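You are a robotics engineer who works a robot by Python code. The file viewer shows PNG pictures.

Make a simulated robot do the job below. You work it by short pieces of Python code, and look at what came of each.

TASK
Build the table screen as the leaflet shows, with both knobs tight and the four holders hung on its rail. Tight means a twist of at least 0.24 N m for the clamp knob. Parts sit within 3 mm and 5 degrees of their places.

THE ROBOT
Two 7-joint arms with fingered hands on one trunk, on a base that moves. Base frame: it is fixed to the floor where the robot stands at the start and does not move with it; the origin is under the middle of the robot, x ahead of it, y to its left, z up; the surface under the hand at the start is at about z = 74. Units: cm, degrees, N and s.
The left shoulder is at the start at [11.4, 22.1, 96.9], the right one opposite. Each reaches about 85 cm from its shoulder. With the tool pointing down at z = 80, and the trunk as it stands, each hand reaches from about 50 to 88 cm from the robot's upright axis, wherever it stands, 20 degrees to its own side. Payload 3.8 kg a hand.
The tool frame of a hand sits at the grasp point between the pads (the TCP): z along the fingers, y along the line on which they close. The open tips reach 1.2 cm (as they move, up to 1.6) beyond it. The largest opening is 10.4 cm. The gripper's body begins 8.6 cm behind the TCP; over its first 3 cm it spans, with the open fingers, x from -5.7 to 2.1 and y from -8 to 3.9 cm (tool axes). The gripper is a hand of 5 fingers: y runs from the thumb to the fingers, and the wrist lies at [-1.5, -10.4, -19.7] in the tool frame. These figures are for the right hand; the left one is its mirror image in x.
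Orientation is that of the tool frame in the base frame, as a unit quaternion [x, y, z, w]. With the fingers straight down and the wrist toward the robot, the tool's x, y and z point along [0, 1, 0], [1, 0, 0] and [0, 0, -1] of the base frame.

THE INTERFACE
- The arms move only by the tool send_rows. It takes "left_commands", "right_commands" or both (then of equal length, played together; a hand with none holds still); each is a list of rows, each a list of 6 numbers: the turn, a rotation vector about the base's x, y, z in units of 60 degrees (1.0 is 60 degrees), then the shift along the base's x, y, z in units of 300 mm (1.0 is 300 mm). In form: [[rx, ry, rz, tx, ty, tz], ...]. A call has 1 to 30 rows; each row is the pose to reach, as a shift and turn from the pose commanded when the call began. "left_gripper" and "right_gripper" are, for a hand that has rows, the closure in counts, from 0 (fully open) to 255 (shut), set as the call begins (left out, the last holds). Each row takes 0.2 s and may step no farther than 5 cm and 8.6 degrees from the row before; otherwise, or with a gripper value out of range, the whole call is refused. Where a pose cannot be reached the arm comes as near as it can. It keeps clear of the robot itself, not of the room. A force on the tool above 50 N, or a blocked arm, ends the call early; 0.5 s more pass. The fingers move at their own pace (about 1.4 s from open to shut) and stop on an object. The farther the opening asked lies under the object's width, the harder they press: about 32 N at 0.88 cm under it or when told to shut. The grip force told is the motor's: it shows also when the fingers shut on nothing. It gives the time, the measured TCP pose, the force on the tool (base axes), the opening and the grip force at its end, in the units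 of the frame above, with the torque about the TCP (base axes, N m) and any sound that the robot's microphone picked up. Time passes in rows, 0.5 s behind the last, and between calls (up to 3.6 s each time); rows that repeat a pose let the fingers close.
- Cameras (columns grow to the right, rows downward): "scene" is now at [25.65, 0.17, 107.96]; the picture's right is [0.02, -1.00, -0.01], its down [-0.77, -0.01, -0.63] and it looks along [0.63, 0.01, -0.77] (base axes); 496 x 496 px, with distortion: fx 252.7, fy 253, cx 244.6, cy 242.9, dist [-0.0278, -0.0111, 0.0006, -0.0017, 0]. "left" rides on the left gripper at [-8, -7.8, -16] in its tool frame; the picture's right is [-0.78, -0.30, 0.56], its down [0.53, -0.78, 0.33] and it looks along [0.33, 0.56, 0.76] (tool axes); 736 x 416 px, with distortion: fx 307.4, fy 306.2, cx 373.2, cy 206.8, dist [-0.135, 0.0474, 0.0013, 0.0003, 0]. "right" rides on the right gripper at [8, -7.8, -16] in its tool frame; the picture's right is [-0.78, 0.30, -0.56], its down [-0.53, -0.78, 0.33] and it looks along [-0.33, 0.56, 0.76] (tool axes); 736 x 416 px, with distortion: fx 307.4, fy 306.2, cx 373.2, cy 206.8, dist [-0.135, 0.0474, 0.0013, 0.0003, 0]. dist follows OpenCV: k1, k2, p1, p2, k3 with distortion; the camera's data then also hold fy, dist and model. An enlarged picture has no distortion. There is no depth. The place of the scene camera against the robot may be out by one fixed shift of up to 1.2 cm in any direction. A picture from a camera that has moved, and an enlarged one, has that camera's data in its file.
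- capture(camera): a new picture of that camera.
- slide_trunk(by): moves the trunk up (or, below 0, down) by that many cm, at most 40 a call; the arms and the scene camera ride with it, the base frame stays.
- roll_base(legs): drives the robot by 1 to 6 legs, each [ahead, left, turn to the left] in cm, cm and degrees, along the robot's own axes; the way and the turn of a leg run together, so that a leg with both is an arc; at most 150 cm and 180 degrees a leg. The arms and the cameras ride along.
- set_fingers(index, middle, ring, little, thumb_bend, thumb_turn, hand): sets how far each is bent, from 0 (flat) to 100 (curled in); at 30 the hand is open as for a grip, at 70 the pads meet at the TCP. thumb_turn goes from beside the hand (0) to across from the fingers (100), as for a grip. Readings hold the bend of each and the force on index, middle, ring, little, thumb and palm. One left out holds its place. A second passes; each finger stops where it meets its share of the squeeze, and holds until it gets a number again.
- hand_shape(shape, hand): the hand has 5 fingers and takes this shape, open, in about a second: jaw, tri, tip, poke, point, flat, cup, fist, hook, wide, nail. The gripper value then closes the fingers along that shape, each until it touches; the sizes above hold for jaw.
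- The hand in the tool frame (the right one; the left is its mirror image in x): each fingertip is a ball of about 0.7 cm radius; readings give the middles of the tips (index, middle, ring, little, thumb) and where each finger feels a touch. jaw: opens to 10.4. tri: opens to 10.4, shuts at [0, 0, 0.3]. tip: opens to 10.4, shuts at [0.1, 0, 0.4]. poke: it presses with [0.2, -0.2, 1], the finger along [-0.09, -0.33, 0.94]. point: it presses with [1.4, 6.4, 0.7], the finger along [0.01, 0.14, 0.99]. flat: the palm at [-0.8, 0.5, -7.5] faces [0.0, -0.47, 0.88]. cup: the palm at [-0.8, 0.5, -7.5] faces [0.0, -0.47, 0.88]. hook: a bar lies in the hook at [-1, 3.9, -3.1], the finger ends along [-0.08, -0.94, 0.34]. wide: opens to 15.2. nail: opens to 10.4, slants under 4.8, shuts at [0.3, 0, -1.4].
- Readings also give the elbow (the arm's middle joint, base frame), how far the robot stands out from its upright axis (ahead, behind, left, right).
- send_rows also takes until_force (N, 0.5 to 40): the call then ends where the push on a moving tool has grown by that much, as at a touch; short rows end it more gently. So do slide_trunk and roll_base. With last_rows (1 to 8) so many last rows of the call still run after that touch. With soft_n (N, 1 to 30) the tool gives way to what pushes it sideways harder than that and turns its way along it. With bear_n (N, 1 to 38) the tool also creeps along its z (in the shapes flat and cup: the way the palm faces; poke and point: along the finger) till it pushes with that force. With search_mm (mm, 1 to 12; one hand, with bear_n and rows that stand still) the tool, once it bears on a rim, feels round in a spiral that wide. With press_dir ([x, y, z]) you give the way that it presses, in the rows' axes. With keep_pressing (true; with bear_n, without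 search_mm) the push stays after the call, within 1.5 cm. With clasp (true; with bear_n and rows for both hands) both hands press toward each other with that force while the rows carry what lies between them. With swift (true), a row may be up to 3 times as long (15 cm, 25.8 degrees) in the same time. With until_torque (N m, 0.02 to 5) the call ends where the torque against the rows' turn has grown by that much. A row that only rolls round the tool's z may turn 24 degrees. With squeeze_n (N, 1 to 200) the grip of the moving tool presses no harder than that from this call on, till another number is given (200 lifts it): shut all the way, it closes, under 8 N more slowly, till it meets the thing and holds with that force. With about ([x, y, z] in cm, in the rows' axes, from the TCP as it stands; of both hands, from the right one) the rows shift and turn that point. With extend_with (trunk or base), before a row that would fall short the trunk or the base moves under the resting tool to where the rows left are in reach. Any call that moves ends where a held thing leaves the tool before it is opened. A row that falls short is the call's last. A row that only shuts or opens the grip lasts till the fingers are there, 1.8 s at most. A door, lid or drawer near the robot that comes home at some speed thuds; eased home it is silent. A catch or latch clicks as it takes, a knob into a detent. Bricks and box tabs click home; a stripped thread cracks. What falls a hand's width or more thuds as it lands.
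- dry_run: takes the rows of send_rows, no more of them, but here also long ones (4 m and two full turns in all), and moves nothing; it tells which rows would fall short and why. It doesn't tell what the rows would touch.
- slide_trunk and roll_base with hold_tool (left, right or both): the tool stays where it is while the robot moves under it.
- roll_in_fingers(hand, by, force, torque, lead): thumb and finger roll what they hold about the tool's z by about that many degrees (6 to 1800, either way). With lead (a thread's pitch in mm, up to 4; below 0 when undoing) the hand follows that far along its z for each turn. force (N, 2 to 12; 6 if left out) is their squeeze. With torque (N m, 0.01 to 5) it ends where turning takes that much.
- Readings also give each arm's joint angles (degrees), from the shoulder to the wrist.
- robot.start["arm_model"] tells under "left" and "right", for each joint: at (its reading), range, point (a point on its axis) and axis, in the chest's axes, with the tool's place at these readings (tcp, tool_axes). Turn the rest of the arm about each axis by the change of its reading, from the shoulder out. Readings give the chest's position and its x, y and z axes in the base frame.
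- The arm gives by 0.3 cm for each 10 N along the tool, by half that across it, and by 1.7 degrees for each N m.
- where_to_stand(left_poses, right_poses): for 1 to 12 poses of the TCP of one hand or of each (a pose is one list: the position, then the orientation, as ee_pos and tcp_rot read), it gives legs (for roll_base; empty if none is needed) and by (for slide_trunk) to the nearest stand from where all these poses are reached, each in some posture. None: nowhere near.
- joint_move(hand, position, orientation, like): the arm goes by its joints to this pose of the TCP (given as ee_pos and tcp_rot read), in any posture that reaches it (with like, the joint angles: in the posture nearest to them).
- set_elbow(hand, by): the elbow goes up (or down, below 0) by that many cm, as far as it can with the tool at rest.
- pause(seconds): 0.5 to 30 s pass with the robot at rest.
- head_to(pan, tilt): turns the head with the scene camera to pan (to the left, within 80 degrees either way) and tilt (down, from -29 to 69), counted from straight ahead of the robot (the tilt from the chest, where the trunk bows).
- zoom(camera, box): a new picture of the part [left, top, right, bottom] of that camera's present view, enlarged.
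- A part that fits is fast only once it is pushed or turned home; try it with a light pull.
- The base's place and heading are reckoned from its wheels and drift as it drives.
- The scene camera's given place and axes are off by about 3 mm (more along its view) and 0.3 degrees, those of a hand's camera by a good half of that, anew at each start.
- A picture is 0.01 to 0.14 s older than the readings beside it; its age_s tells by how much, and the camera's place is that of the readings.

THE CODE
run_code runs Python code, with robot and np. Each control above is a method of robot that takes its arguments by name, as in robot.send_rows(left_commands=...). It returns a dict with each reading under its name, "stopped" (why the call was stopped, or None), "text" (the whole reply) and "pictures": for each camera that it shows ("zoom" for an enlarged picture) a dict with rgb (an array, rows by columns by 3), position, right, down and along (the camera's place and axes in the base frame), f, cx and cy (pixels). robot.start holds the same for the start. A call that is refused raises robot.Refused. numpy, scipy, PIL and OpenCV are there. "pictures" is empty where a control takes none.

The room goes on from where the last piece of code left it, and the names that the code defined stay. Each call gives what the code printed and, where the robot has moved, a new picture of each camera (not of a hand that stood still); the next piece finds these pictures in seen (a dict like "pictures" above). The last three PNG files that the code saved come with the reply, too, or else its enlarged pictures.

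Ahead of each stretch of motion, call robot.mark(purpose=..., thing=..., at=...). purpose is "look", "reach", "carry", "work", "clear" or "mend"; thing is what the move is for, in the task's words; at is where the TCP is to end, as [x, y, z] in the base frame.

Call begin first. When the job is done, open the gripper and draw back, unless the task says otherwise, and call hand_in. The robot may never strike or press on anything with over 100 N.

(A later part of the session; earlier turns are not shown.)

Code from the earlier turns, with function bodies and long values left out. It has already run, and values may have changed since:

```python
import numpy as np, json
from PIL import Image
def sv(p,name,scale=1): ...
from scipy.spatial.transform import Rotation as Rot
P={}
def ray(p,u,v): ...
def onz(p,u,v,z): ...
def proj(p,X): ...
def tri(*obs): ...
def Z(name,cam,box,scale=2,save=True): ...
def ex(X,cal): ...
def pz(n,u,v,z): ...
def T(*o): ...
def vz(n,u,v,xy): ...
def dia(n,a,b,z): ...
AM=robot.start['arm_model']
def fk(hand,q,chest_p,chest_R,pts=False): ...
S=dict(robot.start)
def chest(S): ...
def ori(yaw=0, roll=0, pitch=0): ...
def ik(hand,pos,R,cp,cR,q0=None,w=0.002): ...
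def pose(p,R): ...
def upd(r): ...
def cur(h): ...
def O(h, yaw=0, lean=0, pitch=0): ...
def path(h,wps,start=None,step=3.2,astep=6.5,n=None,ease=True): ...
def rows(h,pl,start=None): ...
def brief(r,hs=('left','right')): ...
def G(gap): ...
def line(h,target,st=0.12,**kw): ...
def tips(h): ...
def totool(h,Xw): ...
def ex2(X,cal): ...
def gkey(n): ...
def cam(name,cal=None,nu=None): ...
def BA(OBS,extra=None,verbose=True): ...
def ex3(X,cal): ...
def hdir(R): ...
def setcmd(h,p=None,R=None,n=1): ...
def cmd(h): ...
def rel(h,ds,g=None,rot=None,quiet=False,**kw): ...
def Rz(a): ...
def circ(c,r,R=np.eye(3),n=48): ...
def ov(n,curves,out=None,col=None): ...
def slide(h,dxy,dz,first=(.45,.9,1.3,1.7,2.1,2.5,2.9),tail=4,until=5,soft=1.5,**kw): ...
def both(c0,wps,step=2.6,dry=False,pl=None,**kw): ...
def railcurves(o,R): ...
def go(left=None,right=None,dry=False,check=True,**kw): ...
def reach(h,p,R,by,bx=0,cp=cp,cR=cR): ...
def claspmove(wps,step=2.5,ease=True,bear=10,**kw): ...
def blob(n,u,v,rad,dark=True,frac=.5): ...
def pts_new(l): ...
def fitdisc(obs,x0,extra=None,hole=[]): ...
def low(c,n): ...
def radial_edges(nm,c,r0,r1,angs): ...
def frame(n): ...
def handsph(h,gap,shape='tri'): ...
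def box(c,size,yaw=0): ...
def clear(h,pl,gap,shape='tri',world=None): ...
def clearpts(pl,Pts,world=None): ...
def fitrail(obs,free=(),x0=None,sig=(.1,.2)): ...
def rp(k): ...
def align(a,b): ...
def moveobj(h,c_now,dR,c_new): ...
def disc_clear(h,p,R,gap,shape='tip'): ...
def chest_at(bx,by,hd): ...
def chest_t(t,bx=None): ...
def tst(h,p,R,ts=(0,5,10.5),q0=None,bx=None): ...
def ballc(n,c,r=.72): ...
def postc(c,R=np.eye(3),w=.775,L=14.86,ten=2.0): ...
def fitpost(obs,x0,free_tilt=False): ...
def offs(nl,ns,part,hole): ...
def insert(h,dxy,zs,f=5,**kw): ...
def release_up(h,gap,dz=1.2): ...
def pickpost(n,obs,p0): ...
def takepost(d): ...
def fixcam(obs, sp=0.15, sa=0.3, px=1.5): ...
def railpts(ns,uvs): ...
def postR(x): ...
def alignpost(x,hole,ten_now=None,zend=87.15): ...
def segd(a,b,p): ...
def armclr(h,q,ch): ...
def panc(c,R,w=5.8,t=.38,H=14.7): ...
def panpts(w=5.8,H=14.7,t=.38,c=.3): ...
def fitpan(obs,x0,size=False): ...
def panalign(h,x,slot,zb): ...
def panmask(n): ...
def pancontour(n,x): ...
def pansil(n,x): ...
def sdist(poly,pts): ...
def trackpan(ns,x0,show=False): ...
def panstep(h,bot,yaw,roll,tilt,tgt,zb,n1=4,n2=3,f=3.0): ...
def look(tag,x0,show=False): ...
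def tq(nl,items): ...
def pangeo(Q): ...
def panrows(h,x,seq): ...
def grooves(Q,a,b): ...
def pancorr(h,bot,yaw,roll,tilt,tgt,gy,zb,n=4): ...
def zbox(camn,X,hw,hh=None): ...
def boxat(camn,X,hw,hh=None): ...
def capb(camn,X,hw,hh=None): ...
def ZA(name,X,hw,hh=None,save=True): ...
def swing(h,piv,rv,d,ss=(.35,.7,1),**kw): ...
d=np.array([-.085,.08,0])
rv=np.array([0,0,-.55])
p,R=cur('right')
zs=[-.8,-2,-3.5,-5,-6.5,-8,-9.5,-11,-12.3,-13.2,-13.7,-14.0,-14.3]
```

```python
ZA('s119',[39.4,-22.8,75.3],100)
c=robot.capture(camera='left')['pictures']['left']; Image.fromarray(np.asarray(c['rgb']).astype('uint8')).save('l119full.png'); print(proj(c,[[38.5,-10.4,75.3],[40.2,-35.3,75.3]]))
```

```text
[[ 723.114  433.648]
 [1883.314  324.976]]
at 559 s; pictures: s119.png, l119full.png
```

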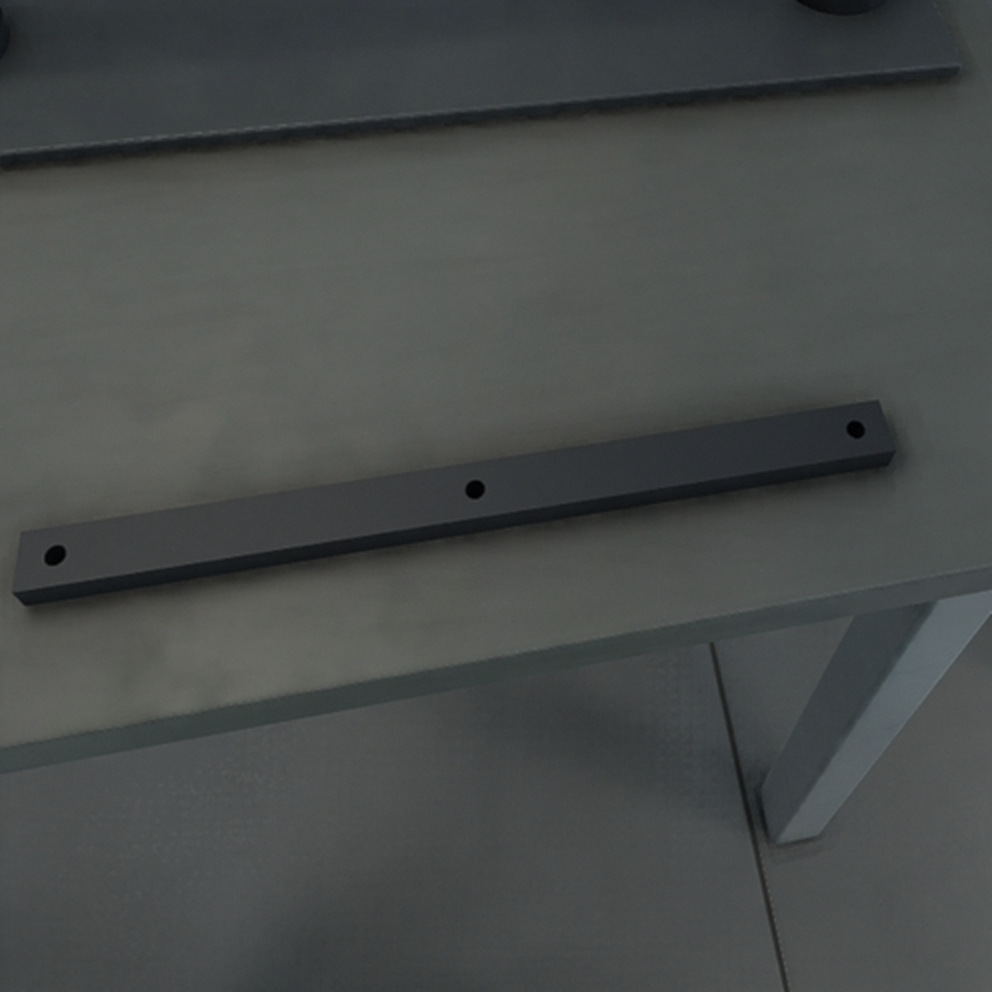

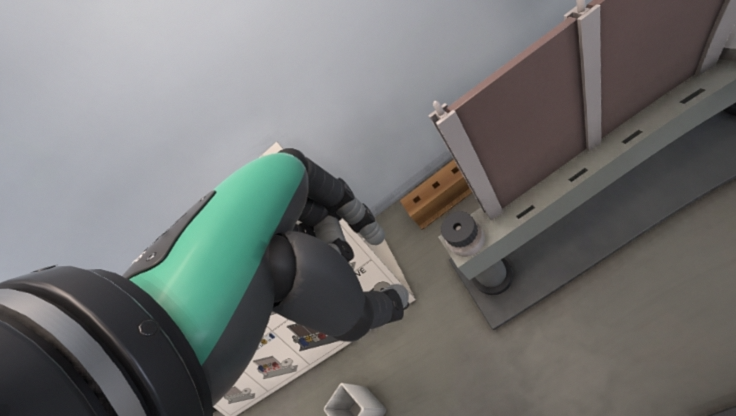

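```python
H=[pz('s119',*uv,75.3) for uv in ((55,555),(475,490),(855,429))]; print(np.round(H,2)); 
C=[pz('s119',*uv,75.3) for uv in ((21,532),(13,592),(878,401),(895,451))]; print(np.round(C,2))
print(vz('s119',27,605,C[1]),vz('s119',885,465,C[3]))
v=H[0]-H[2]; byaw=np.degrees(np.arctan2(-v[0],v[1])); print(byaw,np.linalg.norm(v))
print(S['chest position'] if 'chest position' in S else [k for k in S if 'chest' in k])
for lean,pitch in ((0,0),(0,-10),(0,10),(10,0)):
    print(lean,pitch)
    tst('right',[39.36,-22.84,75.2],O('right',3.8,lean,pitch),ts=(3.8,7,10,13,16))
    tst('right',[61.7,-18.2,102.6],O('right',2.4,lean,pitch),ts=(3.8,7,10,13,16))
    tst('right',[50,-20,106],O('right',2.4,lean,pitch),ts=(3.8,7,10,13,16))
```

```text
[[ 38.54 -10.39  75.3 ]
 [ 39.34 -22.83  75.3 ]
 [ 40.2  -35.25  75.3 ]]
[[ 39.34  -9.26  75.3 ]
 [ 37.57  -9.41  75.3 ]
 [ 41.1  -36.26  75.3 ]
 [ 39.34 -36.38  75.3 ]]
(array([37.592, -9.427, 74.116]), np.float64(0.030470615178655635)) (array([ 39.4  , -36.299,  74.116]), np.float64(0.09852705974116585))
3.82854813874892 24.916456152355405
[6.1, -22.34, 102.82]
0 0
right [ 39.4 -22.8  75.2] t3.8: e0.0/0.0 m6(j3) | t7: e0.0/0.0 m10(j3) | t10: e0.0/0.0 m15(j3) | t13: e0.0/0.0 m21(j3) | t16: e0.0/0.0 m25(j2)
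right [ 61.7 -18.2 102.6] t3.8: e0.0/0.0 m27(j5) | t7: e0.0/0.0 m31(j5) | t10: e0.0/0.0 m36(j5) | t13: e0.0/0.0 m37(j1) | t16: e0.0/0.0 m36(j1)
right [ 50 -20 106] t3.8: e0.0/0.0 m16(j5) | t7: e0.0/0.0 m21(j5) | t10: e0.0/0.0 m25(j5) | t13: e0.0/0.0 m29(j5) | t16: e0.0/0.0 m34(j5)
0 -10
right [ 39.4 -22.8  75.2] t3.8: e0.0/0.0 m11(j3) | t7: e0.0/0.0 m15(j3) | t10: e0.0/0.0 m20(j3) | t13: e0.0/0.0 m25(j3) | t16: e0.0/0.0 m29(j2)
right [ 61.7 -18.2 102.6] t3.8: e0.0/0.0 m22(j5) | t7: e0.0/0.0 m26(j5) | t10: e0.0/0.0 m30(j5) | t13: e0.0/0.0 m32(j1) | t16: e0.0/0.0 m31(j1)
right [ 50 -20 106] t3.8: e0.0/0.0 m13(j5) | t7: e0.0/0.0 m17(j5) | t10: e0.0/0.0 m22(j5) | t13: e0.0/0.0 m26(j5) | t16: e0.0/0.0 m30(j5)
0 10
right [ 39.4 -22.8  75.2] t3.8: e0.0/0.0 m2(j3) | t7: e0.0/0.0 m7(j3) | t10: e0.0/0.0 m13(j3) | t13: e0.0/0.0 m19(j3) | t16: e0.0/0.0 m19(j2)
right [ 61.7 -18.2 102.6] t3.8: e0.0/0.0 m31(j5) | t7: e0.0/0.0 m35(j5) | t10: e0.0/0.0 m39(j5) | t13: e0.0/0.0 m41(j1) | t16: e0.0/0.0 m39(j1)
right [ 50 -20 106] t3.8: e0.0/0.0 m18(j5) | t7: e0.0/0.0 m23(j5) | t10: e0.0/0.0 m27(j5) | t13: e0.0/0.0 m30(j5) | t16: e0.0/0.0 m32(j3)
10 0
right [ 39.4 -22.8  75.2] t3.8: e0.0/0.0 m2(j3) | t7: e0.0/0.0 m7(j3) | t10: e0.0/0.0 m12(j3) | t13: e0.0/0.0 m18(j3) | t16: e0.0/0.0 m25(j3)
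right [ 61.7 -18.2 102.6] t3.8: e0.0/0.0 m33(j5) | t7: e0.0/0.0 m37(j5) | t10: e0.0/0.0 m42(j5) | t13: e0.0/0.0 m43(j1) | t16: e0.0/0.0 m42(j1)
right [ 50 -20 106] t3.8: e0.0/0.0 m22(j5) | t7: e0.0/0.0 m27(j5) | t10: e0.0/0.0 m32(j5) | t13: e0.0/0.0 m35(j3) | t16: e0.0/0.0 m35(j3)
at 559 s; pictures: none, as the robot has not moved
```

```python
BAR=np.mean(H,0); Rb=O('right',3.8)
p,R=cur('right')
wp=[(p+[0,0,3],R),((55,-23.5,104),O('right',-14)),((43,-23,90),O('right',0)),(np.r_[BAR[:2],80],Rb),(np.r_[BAR[:2],75.2],Rb)]
go(right=wp,dry=True);
print(robot.where_to_stand(right_poses=[list(np.r_[BAR[:2],75.2,Rot.from_matrix(Rb).as_quat()]),list(np.r_[61.7,-18.2,102.5,Rot.from_matrix(O('right',2.4)).as_quat()])])['text'])
```

```text
16 ['every row is in reach']
legs: [[0.0, 7.5, 0.0]]
by: 10.0
at 559 s; pictures: scene
```

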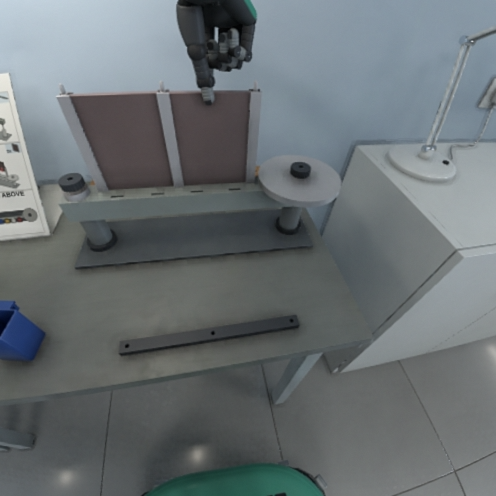

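```python
ts=(3.8,8,12,16)
print('picks')
for nm,p,yw in (('blue',[40.1,5.5,80.9],-95),('red',[36.2,21.3,78],0),('white',[52.5,22.8,79.2],30)):
    for ln in (-15,-25): print(nm,ln,end=' '); tst('left',p,O('left',yw,ln),ts=ts)
for ln in (20,35): print('yellow',ln,end=' '); tst('left',[39.8,38.5,77],O('left',0,ln),ts=ts)
print('places')
for k in (-8.3,-14.8,-21.3,-27.75):
    for ln in (-15,-25): print(ln,end=' '); tst('left',[56.2,k,86.6],O('left',-87.6,ln),ts=ts)
for ln in (20,35,50):
    for pt in (0,-15,15): print('yellow',ln,pt,end=' '); tst('left',[56.2,-14.8,86.6],O('left',92.4,ln,pt),ts=ts)
print(O('left',-87.6,-20).round(2)); print(O('left',92.4,35).round(2)); print(AM['left']['range'], S['left_joint angles'])
```

```text
picks
blue -15 left [40.1  5.5 80.9] t3.8: e0.0/0.0 m15(j3) | t8: e0.0/0.0 m20(j3) | t12: e0.0/0.0 m27(j3) | t16: e0.0/0.0 m34(j3)
blue -25 left [40.1  5.5 80.9] t3.8: e0.0/0.0 m10(j3) | t8: e0.0/0.0 m15(j3) | t12: e0.0/0.0 m21(j3) | t16: e0.0/0.0 m29(j3)
red -15 left [36.2 21.3 78. ] t3.8: e0.2/0.8 m0(j3) | t8: e0.0/0.0 m4(j3) | t12: e0.0/0.0 m11(j3) | t16: e0.0/0.0 m19(j3)
red -25 left [36.2 21.3 78. ] t3.8: e1.3/4.5 m0(j3) | t8: e0.0/0.0 m1(j3) | t12: e0.0/0.0 m8(j3) | t16: e0.0/0.0 m17(j3)
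white -15 left [52.5 22.8 79.2] t3.8: e0.0/0.0 m30(j3) | t8: e0.0/0.0 m36(j3) | t12: e0.0/0.0 m43(j3) | t16: e0.0/0.0 m49(j5)
white -25 left [52.5 22.8 79.2] t3.8: e0.0/0.0 m24(j5) | t8: e0.0/0.0 m29(j5) | t12: e0.0/0.0 m35(j5) | t16: e0.0/0.0 m40(j5)
yellow 20 left [39.8 38.5 77. ] t3.8: e0.0/0.0 m38(j4) | t8: e0.0/0.0 m27(j4) | t12: e0.0/0.0 m10(j4) | t16: e0.0/0.0 m5(j4)
yellow 35 left [39.8 38.5 77. ] t3.8: e0.0/0.0 m15(j4) | t8: e0.0/0.0 m0(j4) | t12: e0.0/0.0 m1(j4) | t16: e0.0/0.0 m19(j3)
places
-15 left [56.2 -8.3 86.6] t3.8: e0.0/0.0 m40(j3) | t8: e0.0/0.0 m44(j3) | t12: e0.0/0.0 m50(j3) | t16: e0.0/0.0 m57(j5)
-25 left [56.2 -8.3 86.6] t3.8: e0.0/0.0 m32(j3) | t8: e0.0/0.0 m36(j3) | t12: e0.0/0.0 m42(j3) | t16: e0.0/0.0 m49(j3)
-15 left [ 56.2 -14.8  86.6] t3.8: e0.0/0.0 m40(j3) | t8: e0.0/0.0 m45(j3) | t12: e0.0/0.0 m51(j3) | t16: e0.0/0.0 m59(j3)
-25 left [ 56.2 -14.8  86.6] t3.8: e0.0/0.0 m32(j3) | t8: e0.0/0.0 m36(j3) | t12: e0.0/0.0 m42(j3) | t16: e0.0/0.0 m50(j3)
-15 left [ 56.2 -21.3  86.6] t3.8: e0.0/0.0 m43(j3) | t8: e0.0/0.0 m48(j3) | t12: e0.0/0.0 m54(j3) | t16: e0.0/0.0 m52(j1)
-25 left [ 56.2 -21.3  86.6] t3.8: e0.0/0.0 m35(j3) | t8: e0.0/0.0 m39(j3) | t12: e0.0/0.0 m45(j3) | t16: e0.0/0.0 m53(j3)
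-15 left [ 56.2 -27.8  86.6] t3.8: e0.0/0.0 m48(j3) | t8: e0.0/0.0 m48(j1) | t12: e0.0/0.0 m46(j1) | t16: e0.0/0.0 m43(j1)
-25 left [ 56.2 -27.8  86.6] t3.8: e0.0/0.0 m40(j3) | t8: e0.0/0.0 m45(j3) | t12: e0.0/0.0 m50(j1) | t16: e0.0/0.0 m47(j1)
yellow 20 0 left [ 56.2 -14.8  86.6] t3.8: e0.0/0.0 m0(j5) | t8: e0.0/0.0 m0(j5) | t12: e0.0/0.0 m0(j5) | t16: e0.0/0.0 m0(j5)
yellow 20 -15 left [ 56.2 -14.8  86.6] t3.8: e0.0/0.0 m0(j5) | t8: e0.0/0.0 m0(j5) | t12: e0.0/0.0 m4(j5) | t16: e0.0/0.0 m11(j5)
yellow 20 15 left [ 56.2 -14.8  86.6] t3.8: e0.0/0.0 m0(j5) | t8: e0.0/0.0 m0(j5) | t12: e0.0/0.0 m0(j5) | t16: e0.0/0.0 m0(j5)
yellow 35 0 left [ 56.2 -14.8  86.6] t3.8: e1.1/7.3 m0(j5) | t8: e0.8/5.1 m0(j5) | t12: e0.3/1.7 m0(j5) | t16: e0.0/0.0 m0(j5)
yellow 35 -15 left [ 56.2 -14.8  86.6] t3.8: e0.0/0.2 m0(j5) | t8: e0.0/0.0 m0(j5) | t12: e0.0/0.0 m5(j5) | t16: e0.0/0.0 m11(j6)
yellow 35 15 left [ 56.2 -14.8  86.6] t3.8: e1.6/10.4 m0(j5) | t8: e1.6/9.4 m0(j5) | t12: e1.3/6.9 m0(j5) | t16: e0.0/0.0 m0(j5)
yellow 50 0 left [ 56.2 -14.8  86.6] t3.8: e2.0/13.4 m0(j5) | t8: e1.5/9.7 m0(j5) | t12: e0.0/0.0 m0(j5) | t16: e0.0/0.0 m0(j6)
yellow 50 -15 left [ 56.2 -14.8  86.6] t3.8: e0.4/2.8 m0(j6) | t8: e0.0/0.0 m0(j5) | t12: e0.0/0.0 m7(j6) | t16: e0.0/0.0 m4(j6)
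yellow 50 15 left [ 56.2 -14.8  86.6] t3.8: e0.0/0.0 m0(j5) | t8: e0.0/0.0 m0(j5) | t12: e0.0/0.0 m0(j5) | t16: e0.0/0.0 m0(j5)
[[ 0.94  0.04  0.34]
 [ 0.04 -1.    0.01]
 [ 0.34  0.   -0.94]]
[[-0.82 -0.04  0.57]
 [-0.03  1.    0.02]
 [-0.57  0.   -0.82]]
[[-66.0, 170.0], [-23.0, 147.0], [-147.0, 147.0], [2.0, 144.0], [-164.0, 164.0], [-115.0, 115.0], [-172.0, 172.0]] [105.8, 75.1, -56.4, 121.8, 79.0, -78.7, 42.4]
at 559 s; pictures: none, as the robot has not moved
```

```python
robot.mark(purpose='clear',thing='right panel',at=[62.1,-24.3,113.5])
r=release_up('right',3.2,1.0); brief(r,('right',))
r=upd(robot.slide_trunk(by=11)); setcmd('left'); setcmd('right'); brief(r); print([l for l in r['text'].split('\n') if l.startswith(('trunk','chest'))])
ZA('s120',[61.6,-18.2,98],115); ZA('r120',[61.6,-16,102],190,107)
```

```text
t 561.7 stopped: None
  right [62.03, -24.33, 102.23] F [0.0, -0.6, -0.1] M [0.0, -0.02, -0.03] gap 3.08 gf 0.1 ff [0.0, 0.1, 0.1, 0.0, 0.1, 0.0]
   > right joints allow a turn about the tool's z of: [50.0, -130.0]
t 563.6 stopped: None
  left [53.12, 3.07, 111.95] F [-0.1, -0.2, -0.1] M [-0.01, -0.01, -0.04] gap 2.87 gf 0.0 ff [0.0, 0.0, 0.0, 0.0, 0.0, 0.0]
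  right [62.21, -24.38, 113.05] F [-0.5, 0.3, 0.4] M [0.0, 0.04, -0.03] gap 3.09 gf 0.0 ff [0.0, 0.1, 0.0, 0.0, 0.0, 0.0]
['trunk travel left (down, up): [-22.2, 23.5]', 'chest position: [1.36, -22.38, 115.03]', 'chest axes: [[0.9895, 0.0177, -0.1432], [-0.0179, 0.9998, -0.0001], [0.1431, 0.0026, 0.9897]]']
at 564 s; pictures: scene, right, left, s120.png, r120.png
```

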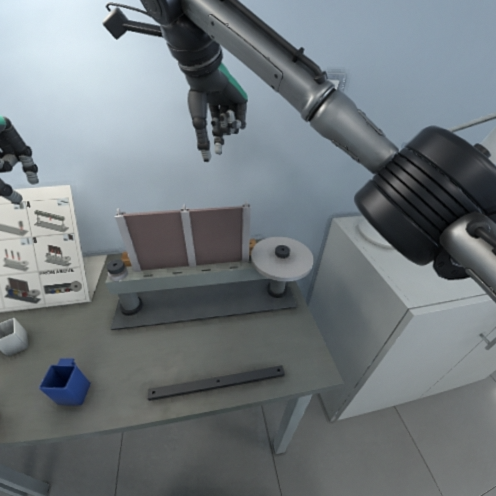

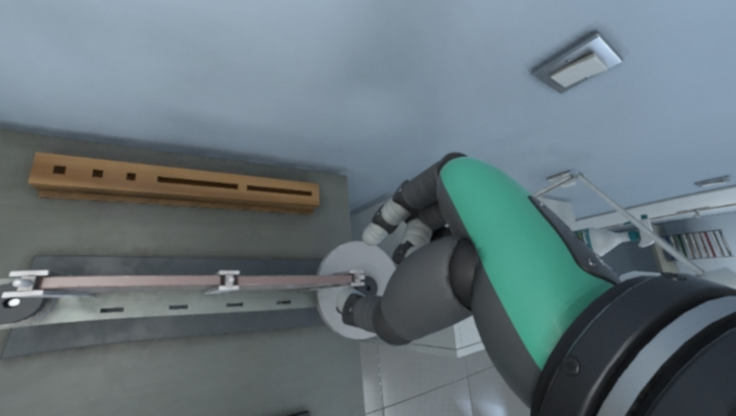

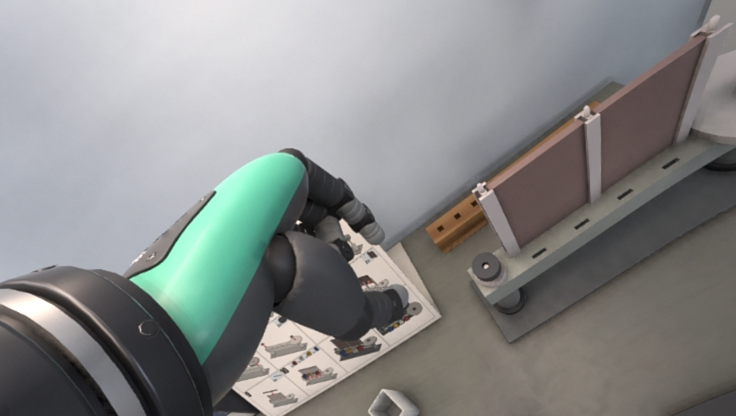

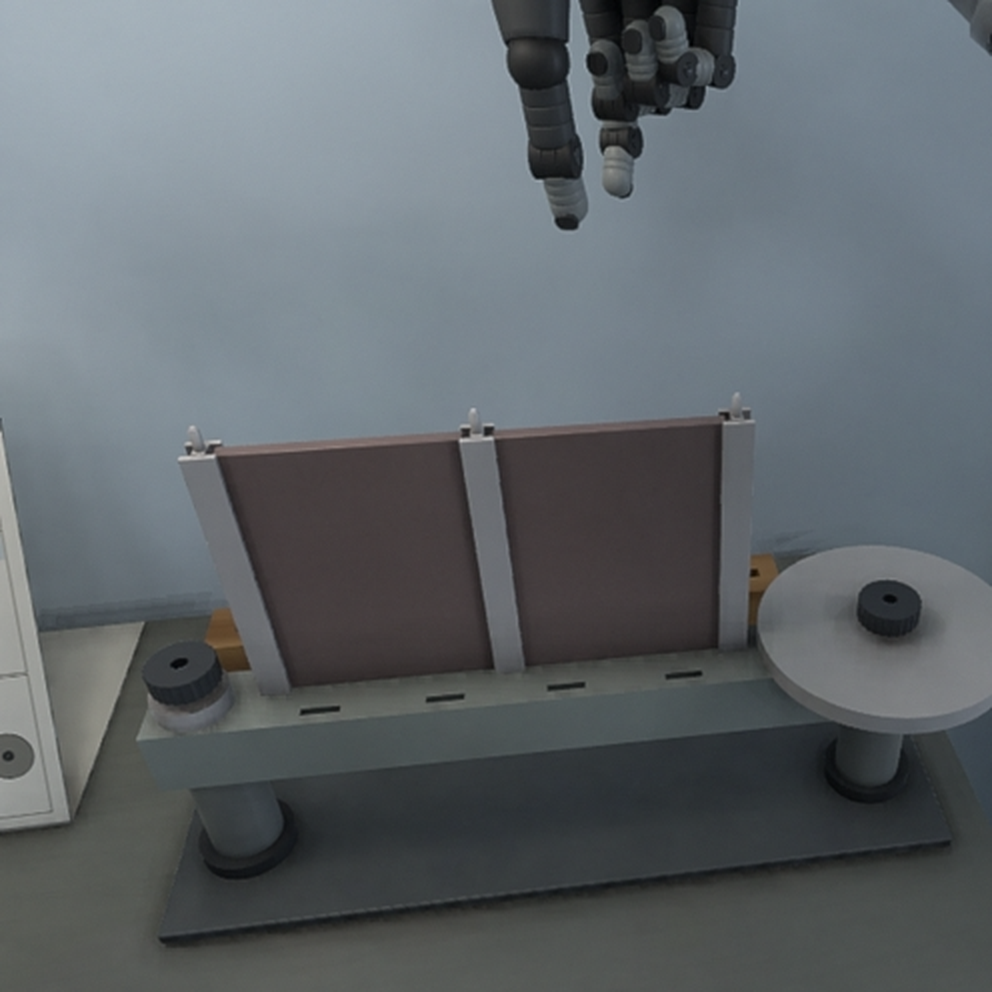

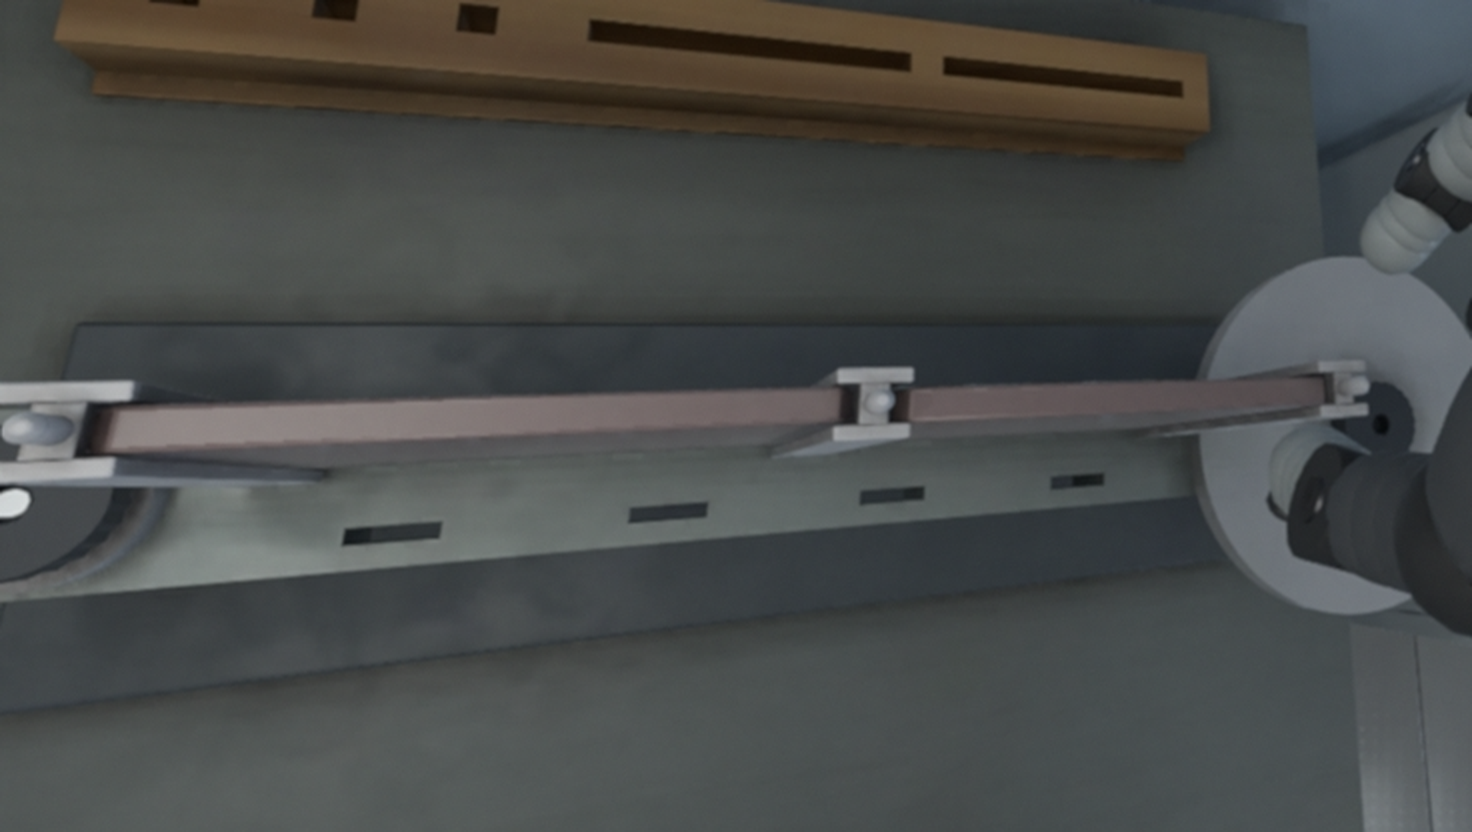

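```python
MON={}
def mont(name,items,tile=480,cols=3):
    # items: (key, cam letter, X, half-width px); returns square tiles centred on the projection of X
    ims=[]; 
    for i,(key,X,hw) in enumerate(items):
        camn={'s':'scene','l':'left','r':'right'}[key[0]]
        asp=1 if camn=='scene' else 736/416
        b=capb(camn,X,hw*asp,hw); q=Z(key,camn,b,save=False)
        uv=proj(q,np.array(X,float)).ravel(); h,w=q['rgb'].shape[:2]; side=h
        u0=int(min(max(uv[0]-side/2,0),w-side)); s=tile/side
        im=Image.fromarray(q['rgb'][:, u0:u0+side]).resize((tile,tile),Image.LANCZOS)
        ox,oy=(i%cols)*tile,(i//cols)*tile
        q2=dict(q); q2['f']=q['f']*s; q2['cx']=(q['cx']-u0+.5)*s-.5+ox; q2['cy']=(q['cy']+.5)*s-.5+oy; P[key]=q2
        ims.append((im,ox,oy))
    n=len(items); M=Image.new('RGB',(tile*min(cols,n),tile*((n-1)//cols+1)))
    for im,ox,oy in ims: M.paste(im,(ox,oy))
    for key,_,_ in items: P[key]['rgb']=np.array(M)
    M.save(name+'.png')
pins=[np.array([61.15,-5.77,102.6]),np.array([61.7,-18.25,102.6]),np.array([62.2,-30.7,102.6])]
mont('m121',[(c+'121'+str(i),pins[i],{'s':12,'l':18,'r':18}[c]) for c in 'rls' for i in range(3)],tile=400)
```

```text
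at 564 s; pictures: m121.png
```

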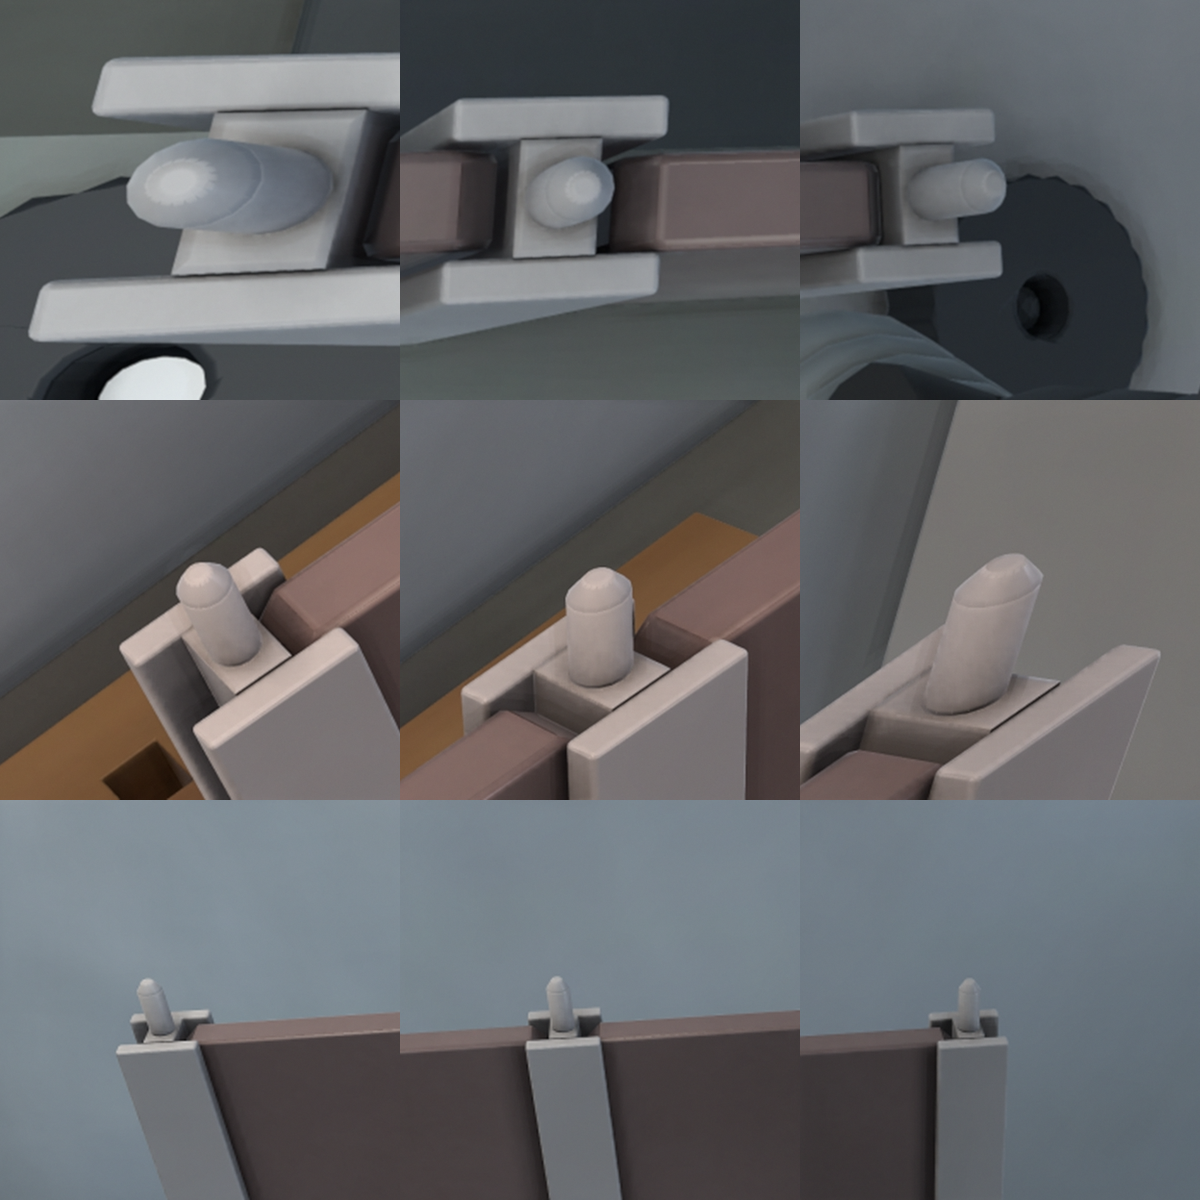

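```python
uv={'r':[(180,183),(582,187),(992,185)],'l':[(204,574),(600,577),(1007,566)],'s':[(148,981),(556,978),(970,980)]}
for i in range(3):
    print(i,[ (np.round(X,2),e) for X,e in (T(*[(c+'121'+str(i),*uv[c][i]) for c in cs]) for cs in ('rls','rs','rl'))])
PIN=np.array([T(*[(c+'121'+str(i),*uv[c][i]) for c in 'rs'])[0] for i in range(3)])
print(np.linalg.norm(np.diff(PIN,axis=0),axis=1), PIN[1]-(PIN[0]+PIN[2])/2)
v=PIN[0]-PIN[2]; print(np.degrees(np.arctan2(-v[0],v[1])))
ZA('s121',[39.4,-22.8,75.3],80)
```

```text
0 [(array([ 61.16,  -5.79, 102.74]), [0.02, 0.01, 0.02]), (array([ 61.17,  -5.78, 102.74]), [0.02, 0.02]), (array([ 61.17,  -5.79, 102.71]), [0.0, 0.0])]
1 [(array([ 61.69, -18.2 , 102.77]), [0.04, 0.01, 0.03]), (array([ 61.69, -18.21, 102.78]), [0.04, 0.04]), (array([ 61.71, -18.24, 102.71]), [0.02, 0.02])]
2 [(array([ 62.21, -30.71, 102.75]), [0.04, 0.04, 0.02]), (array([ 62.2 , -30.71, 102.78]), [0.02, 0.02]), (array([ 62.23, -30.77, 102.68]), [0.03, 0.03])]
[12.436 12.517] [0.005 0.04  0.018]
2.3867442191203487
at 564 s; pictures: s121.png
```

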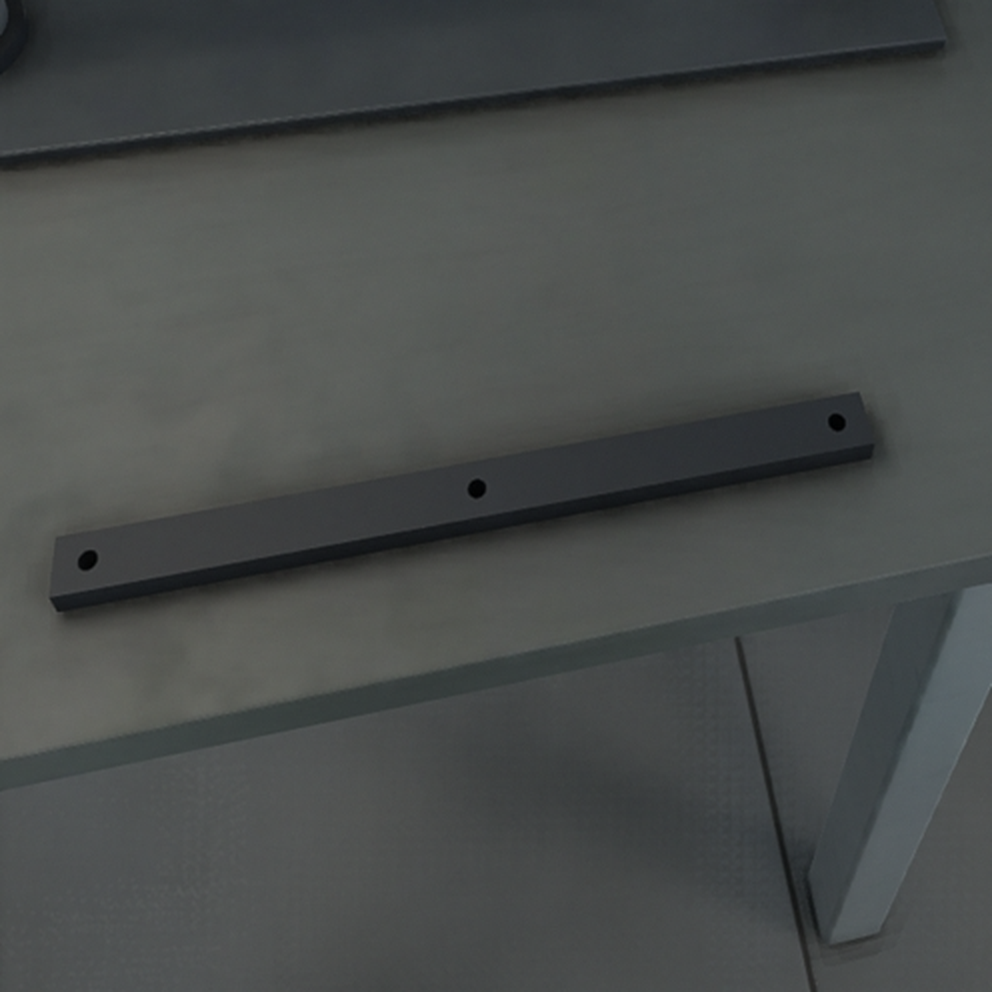

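```python
H2=[pz('s121',*uv,75.28) for uv in ((88,560),(477,489),(837,423))]; print(np.round(H2,2))
BAR=(np.mean(H2,0)+np.mean(H,0))/2
robot.mark(purpose='reach',thing='top bar',at=[BAR[0],BAR[1],75.3])
r=upd(robot.hand_shape(shape='tri',hand='right')); print(S['right_fingertips'])
Rb=O('right',3.8)
r=go(right=[((52,-23.6,106),O('right',-14)),((42,-22.8,90),O('right',1)),(np.r_[BAR[:2]+[0,.1],78.2],Rb)],rg=G(4.0))
print(S['right_fingertips']); print(np.round(tips('right'),2))
ZA('r122',[39.2,-19,75.3],190,107); ZA('s122',[39.4,-22.8,75.3],80)
```

```text
[[ 38.53 -10.42  75.28]
 [ 39.34 -22.86  75.28]
 [ 40.16 -35.29  75.28]]
[[0.79, 5.96, 0.24], [-0.94, 5.59, 0.42], [-2.48, -0.73, -5.55], [-3.66, -0.75, -6.18], [-0.02, -5.97, 0.18]]
t 568.8 stopped: None
  right [39.11, -22.84, 78.42] F [-0.2, 0.1, 0.6] M [-0.01, -0.04, 0.02] gap 4.03 gf 0.1 ff [0.1, 0.0, 0.0, 0.0, 0.1, 0.0]
   > right joints allow a turn about the tool's z of: [80.0, -70.0]
  err right [-0.242 -0.099  0.22 ] 0.23 q [80.3, 31.9, -104.7, 124.7, 25.9, -84.3, 99.8]
[[0.85, 2.71, 0.44], [-0.88, 2.69, 0.34], [-2.49, -0.67, -5.5], [-3.58, -0.86, -6.2], [0.06, -2.76, 0.34]]
[[ 41.76 -21.81  77.99]
 [ 41.85 -23.54  78.09]
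 [ 38.59 -25.39  83.91]
 [ 38.47 -26.49  84.61]
 [ 36.35 -22.96  78.07]]
at 569 s; pictures: scene, right, r122.png, s122.png
```

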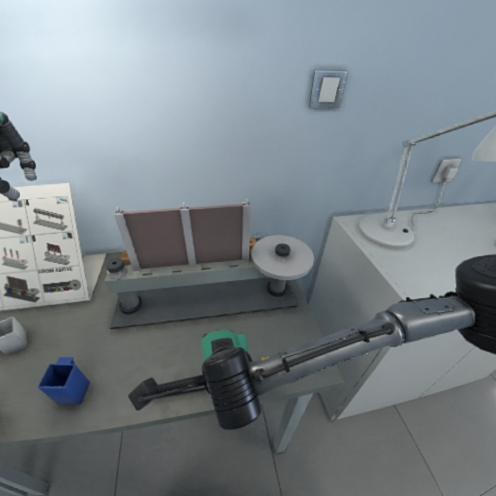

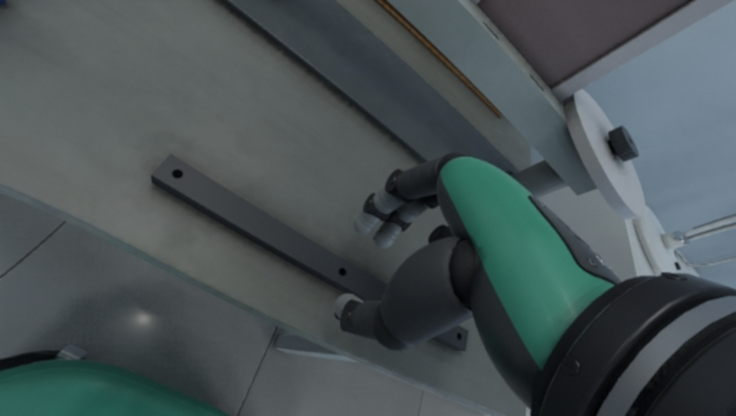

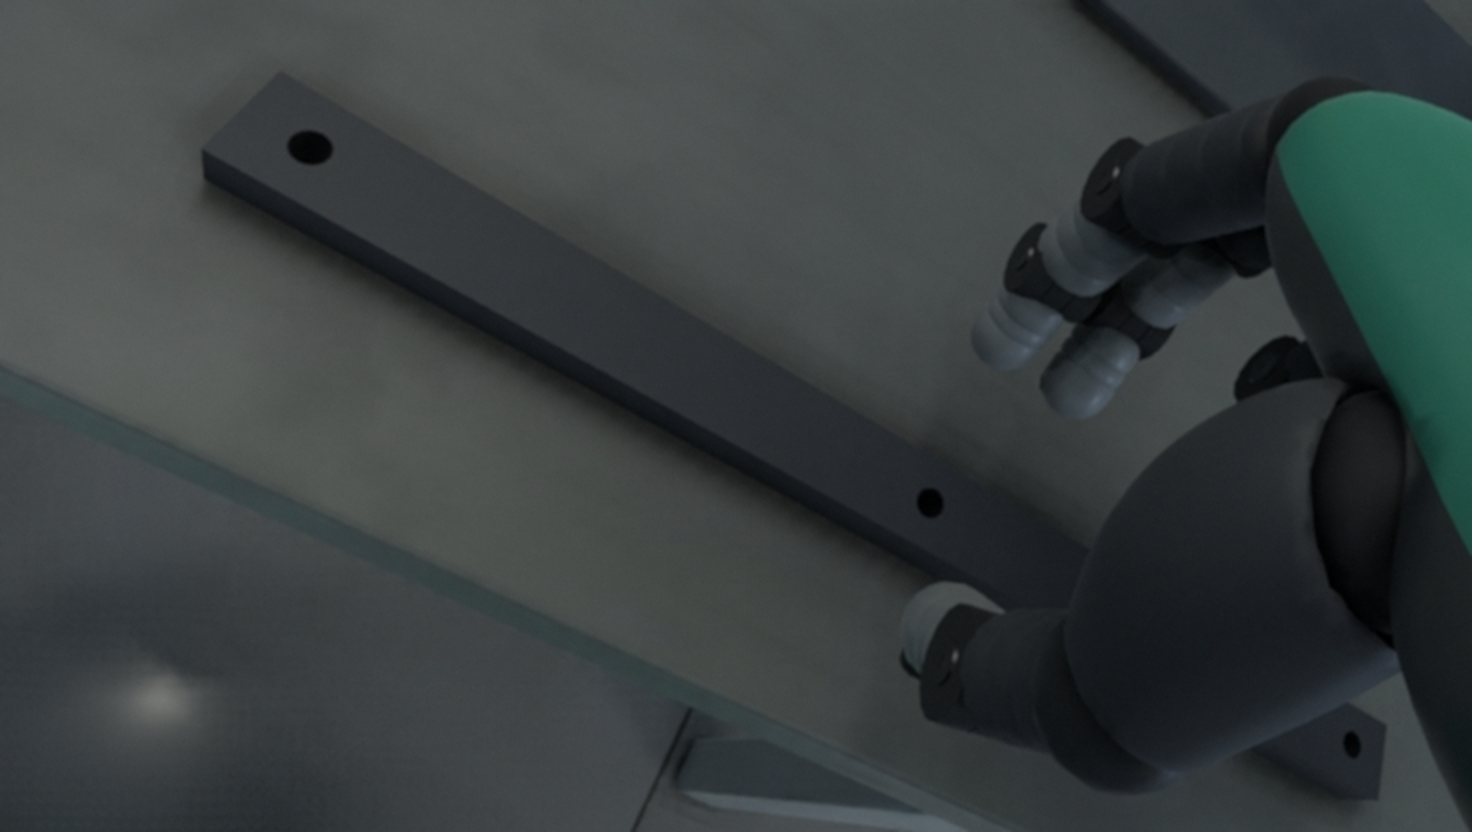

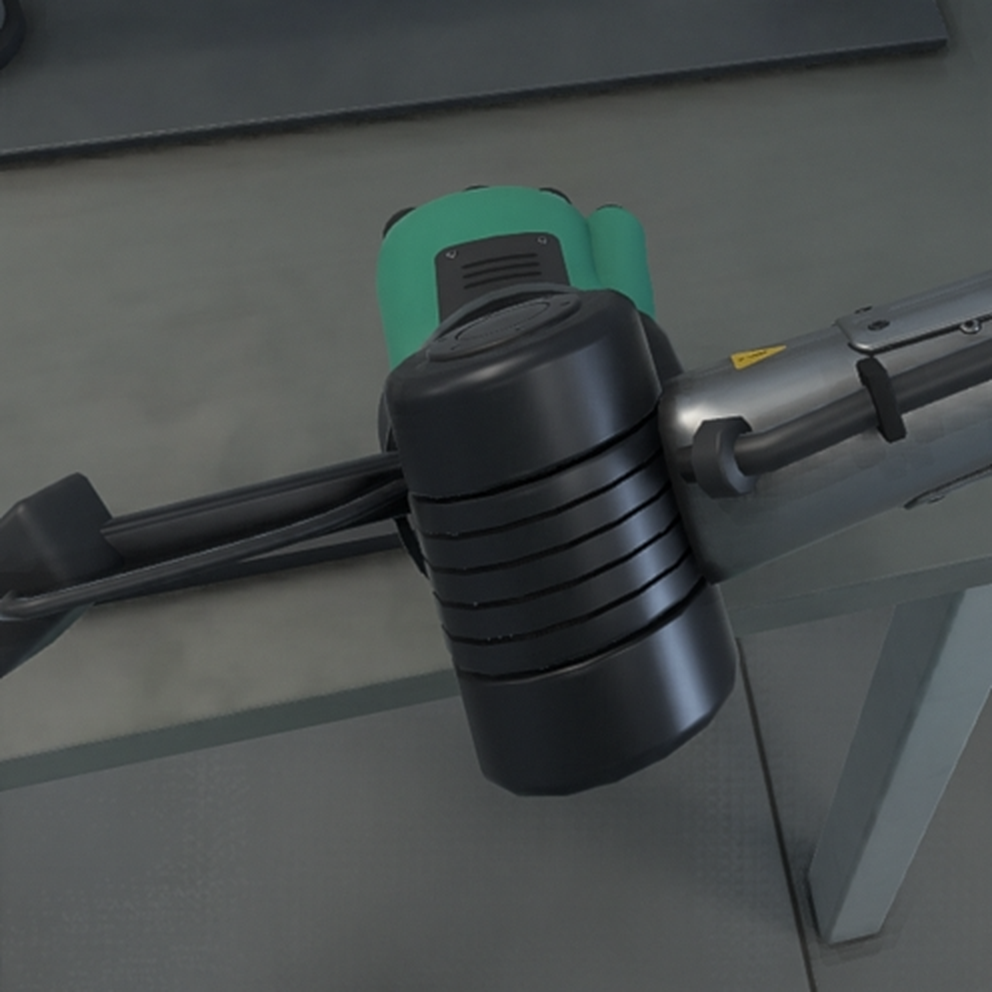

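```python
for z in (75.28,75.5):
    Hh=[pz('r122',*uv,z) for uv in ((310,147),(930,503),(1352,744))]; print(np.round(Hh,2), np.linalg.norm(Hh[0]-Hh[2]), np.round([totool('right',X) for X in Hh],2))
print(cmd('right')[0],cur('right')[0],P['r122']['position'])
```

```text
[[ 38.55 -10.45  75.28]
 [ 39.38 -22.94  75.28]
 [ 40.24 -35.41  75.28]] 25.020625748303235 [[ 12.39   0.25   3.17]
 [ -0.12   0.25   3.14]
 [-12.63   0.29   3.11]]
[[ 38.46 -10.51  75.5 ]
 [ 39.28 -22.85  75.5 ]
 [ 40.14 -35.19  75.5 ]] 24.737117673045905 [[ 12.34   0.16   2.95]
 [ -0.03   0.16   2.92]
 [-12.4    0.2    2.89]]
[ 39.231 -22.791  78.31 ] [ 39.11 -22.84  78.42] [ 30.89 -15.35  94.54]
at 569 s; pictures: none, as the robot has not moved
```

```python
d=np.array([.21,-.06,0])
r=rel('right',[d*.5+[0,0,-.8],d+[0,0,-1.9],d+[0,0,-2.7],d+[0,0,-3.1]],g=G(3.0),until_force=2.8)
r=rel('right',[[0,0,0]],g=255,squeeze_n=10)
print(S['right_fingertips'])
ZA('r123',[39.2,-19,75.3],190,107)
```

```text
t 570.5 stopped: None
  right [39.25, -22.74, 75.38] F [0.2, 0.0, 0.4] M [0.01, -0.01, -0.03] gap 3.08 gf 0.2 ff [0.0, 0.0, 0.0, 0.0, 0.1, 0.0]
   > right joints allow a turn about the tool's z of: [90.0, -70.0]
t 572.2 stopped: None
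  right [39.24, -22.75, 75.38] F [-0.3, -0.2, -0.9] M [0.0, 0.03, 0.0] gap 1.49 gf 10.3 ff [4.5, 4.0, 0.0, 0.1, 8.6, 0.0]
   > left_mean force: [0.05, -0.03, 0.05]
   > right_mean force: [-0.03, 0.03, 0.12]
   > right_touch: [[0.87, 0.74, 0.4], [-0.82, 0.82, 0.43], -, -, [0.03, -1.07, 0.17]]
   > right joints allow a turn about the tool's z of: [90.0, -70.0]
[[0.84, 1.2, 0.43], [-0.77, 1.28, 0.41], [-2.52, -0.69, -6.17], [-3.62, -0.62, -6.69], [-0.01, -1.55, 0.26]]
at 572 s; pictures: scene, right, r123.png
```

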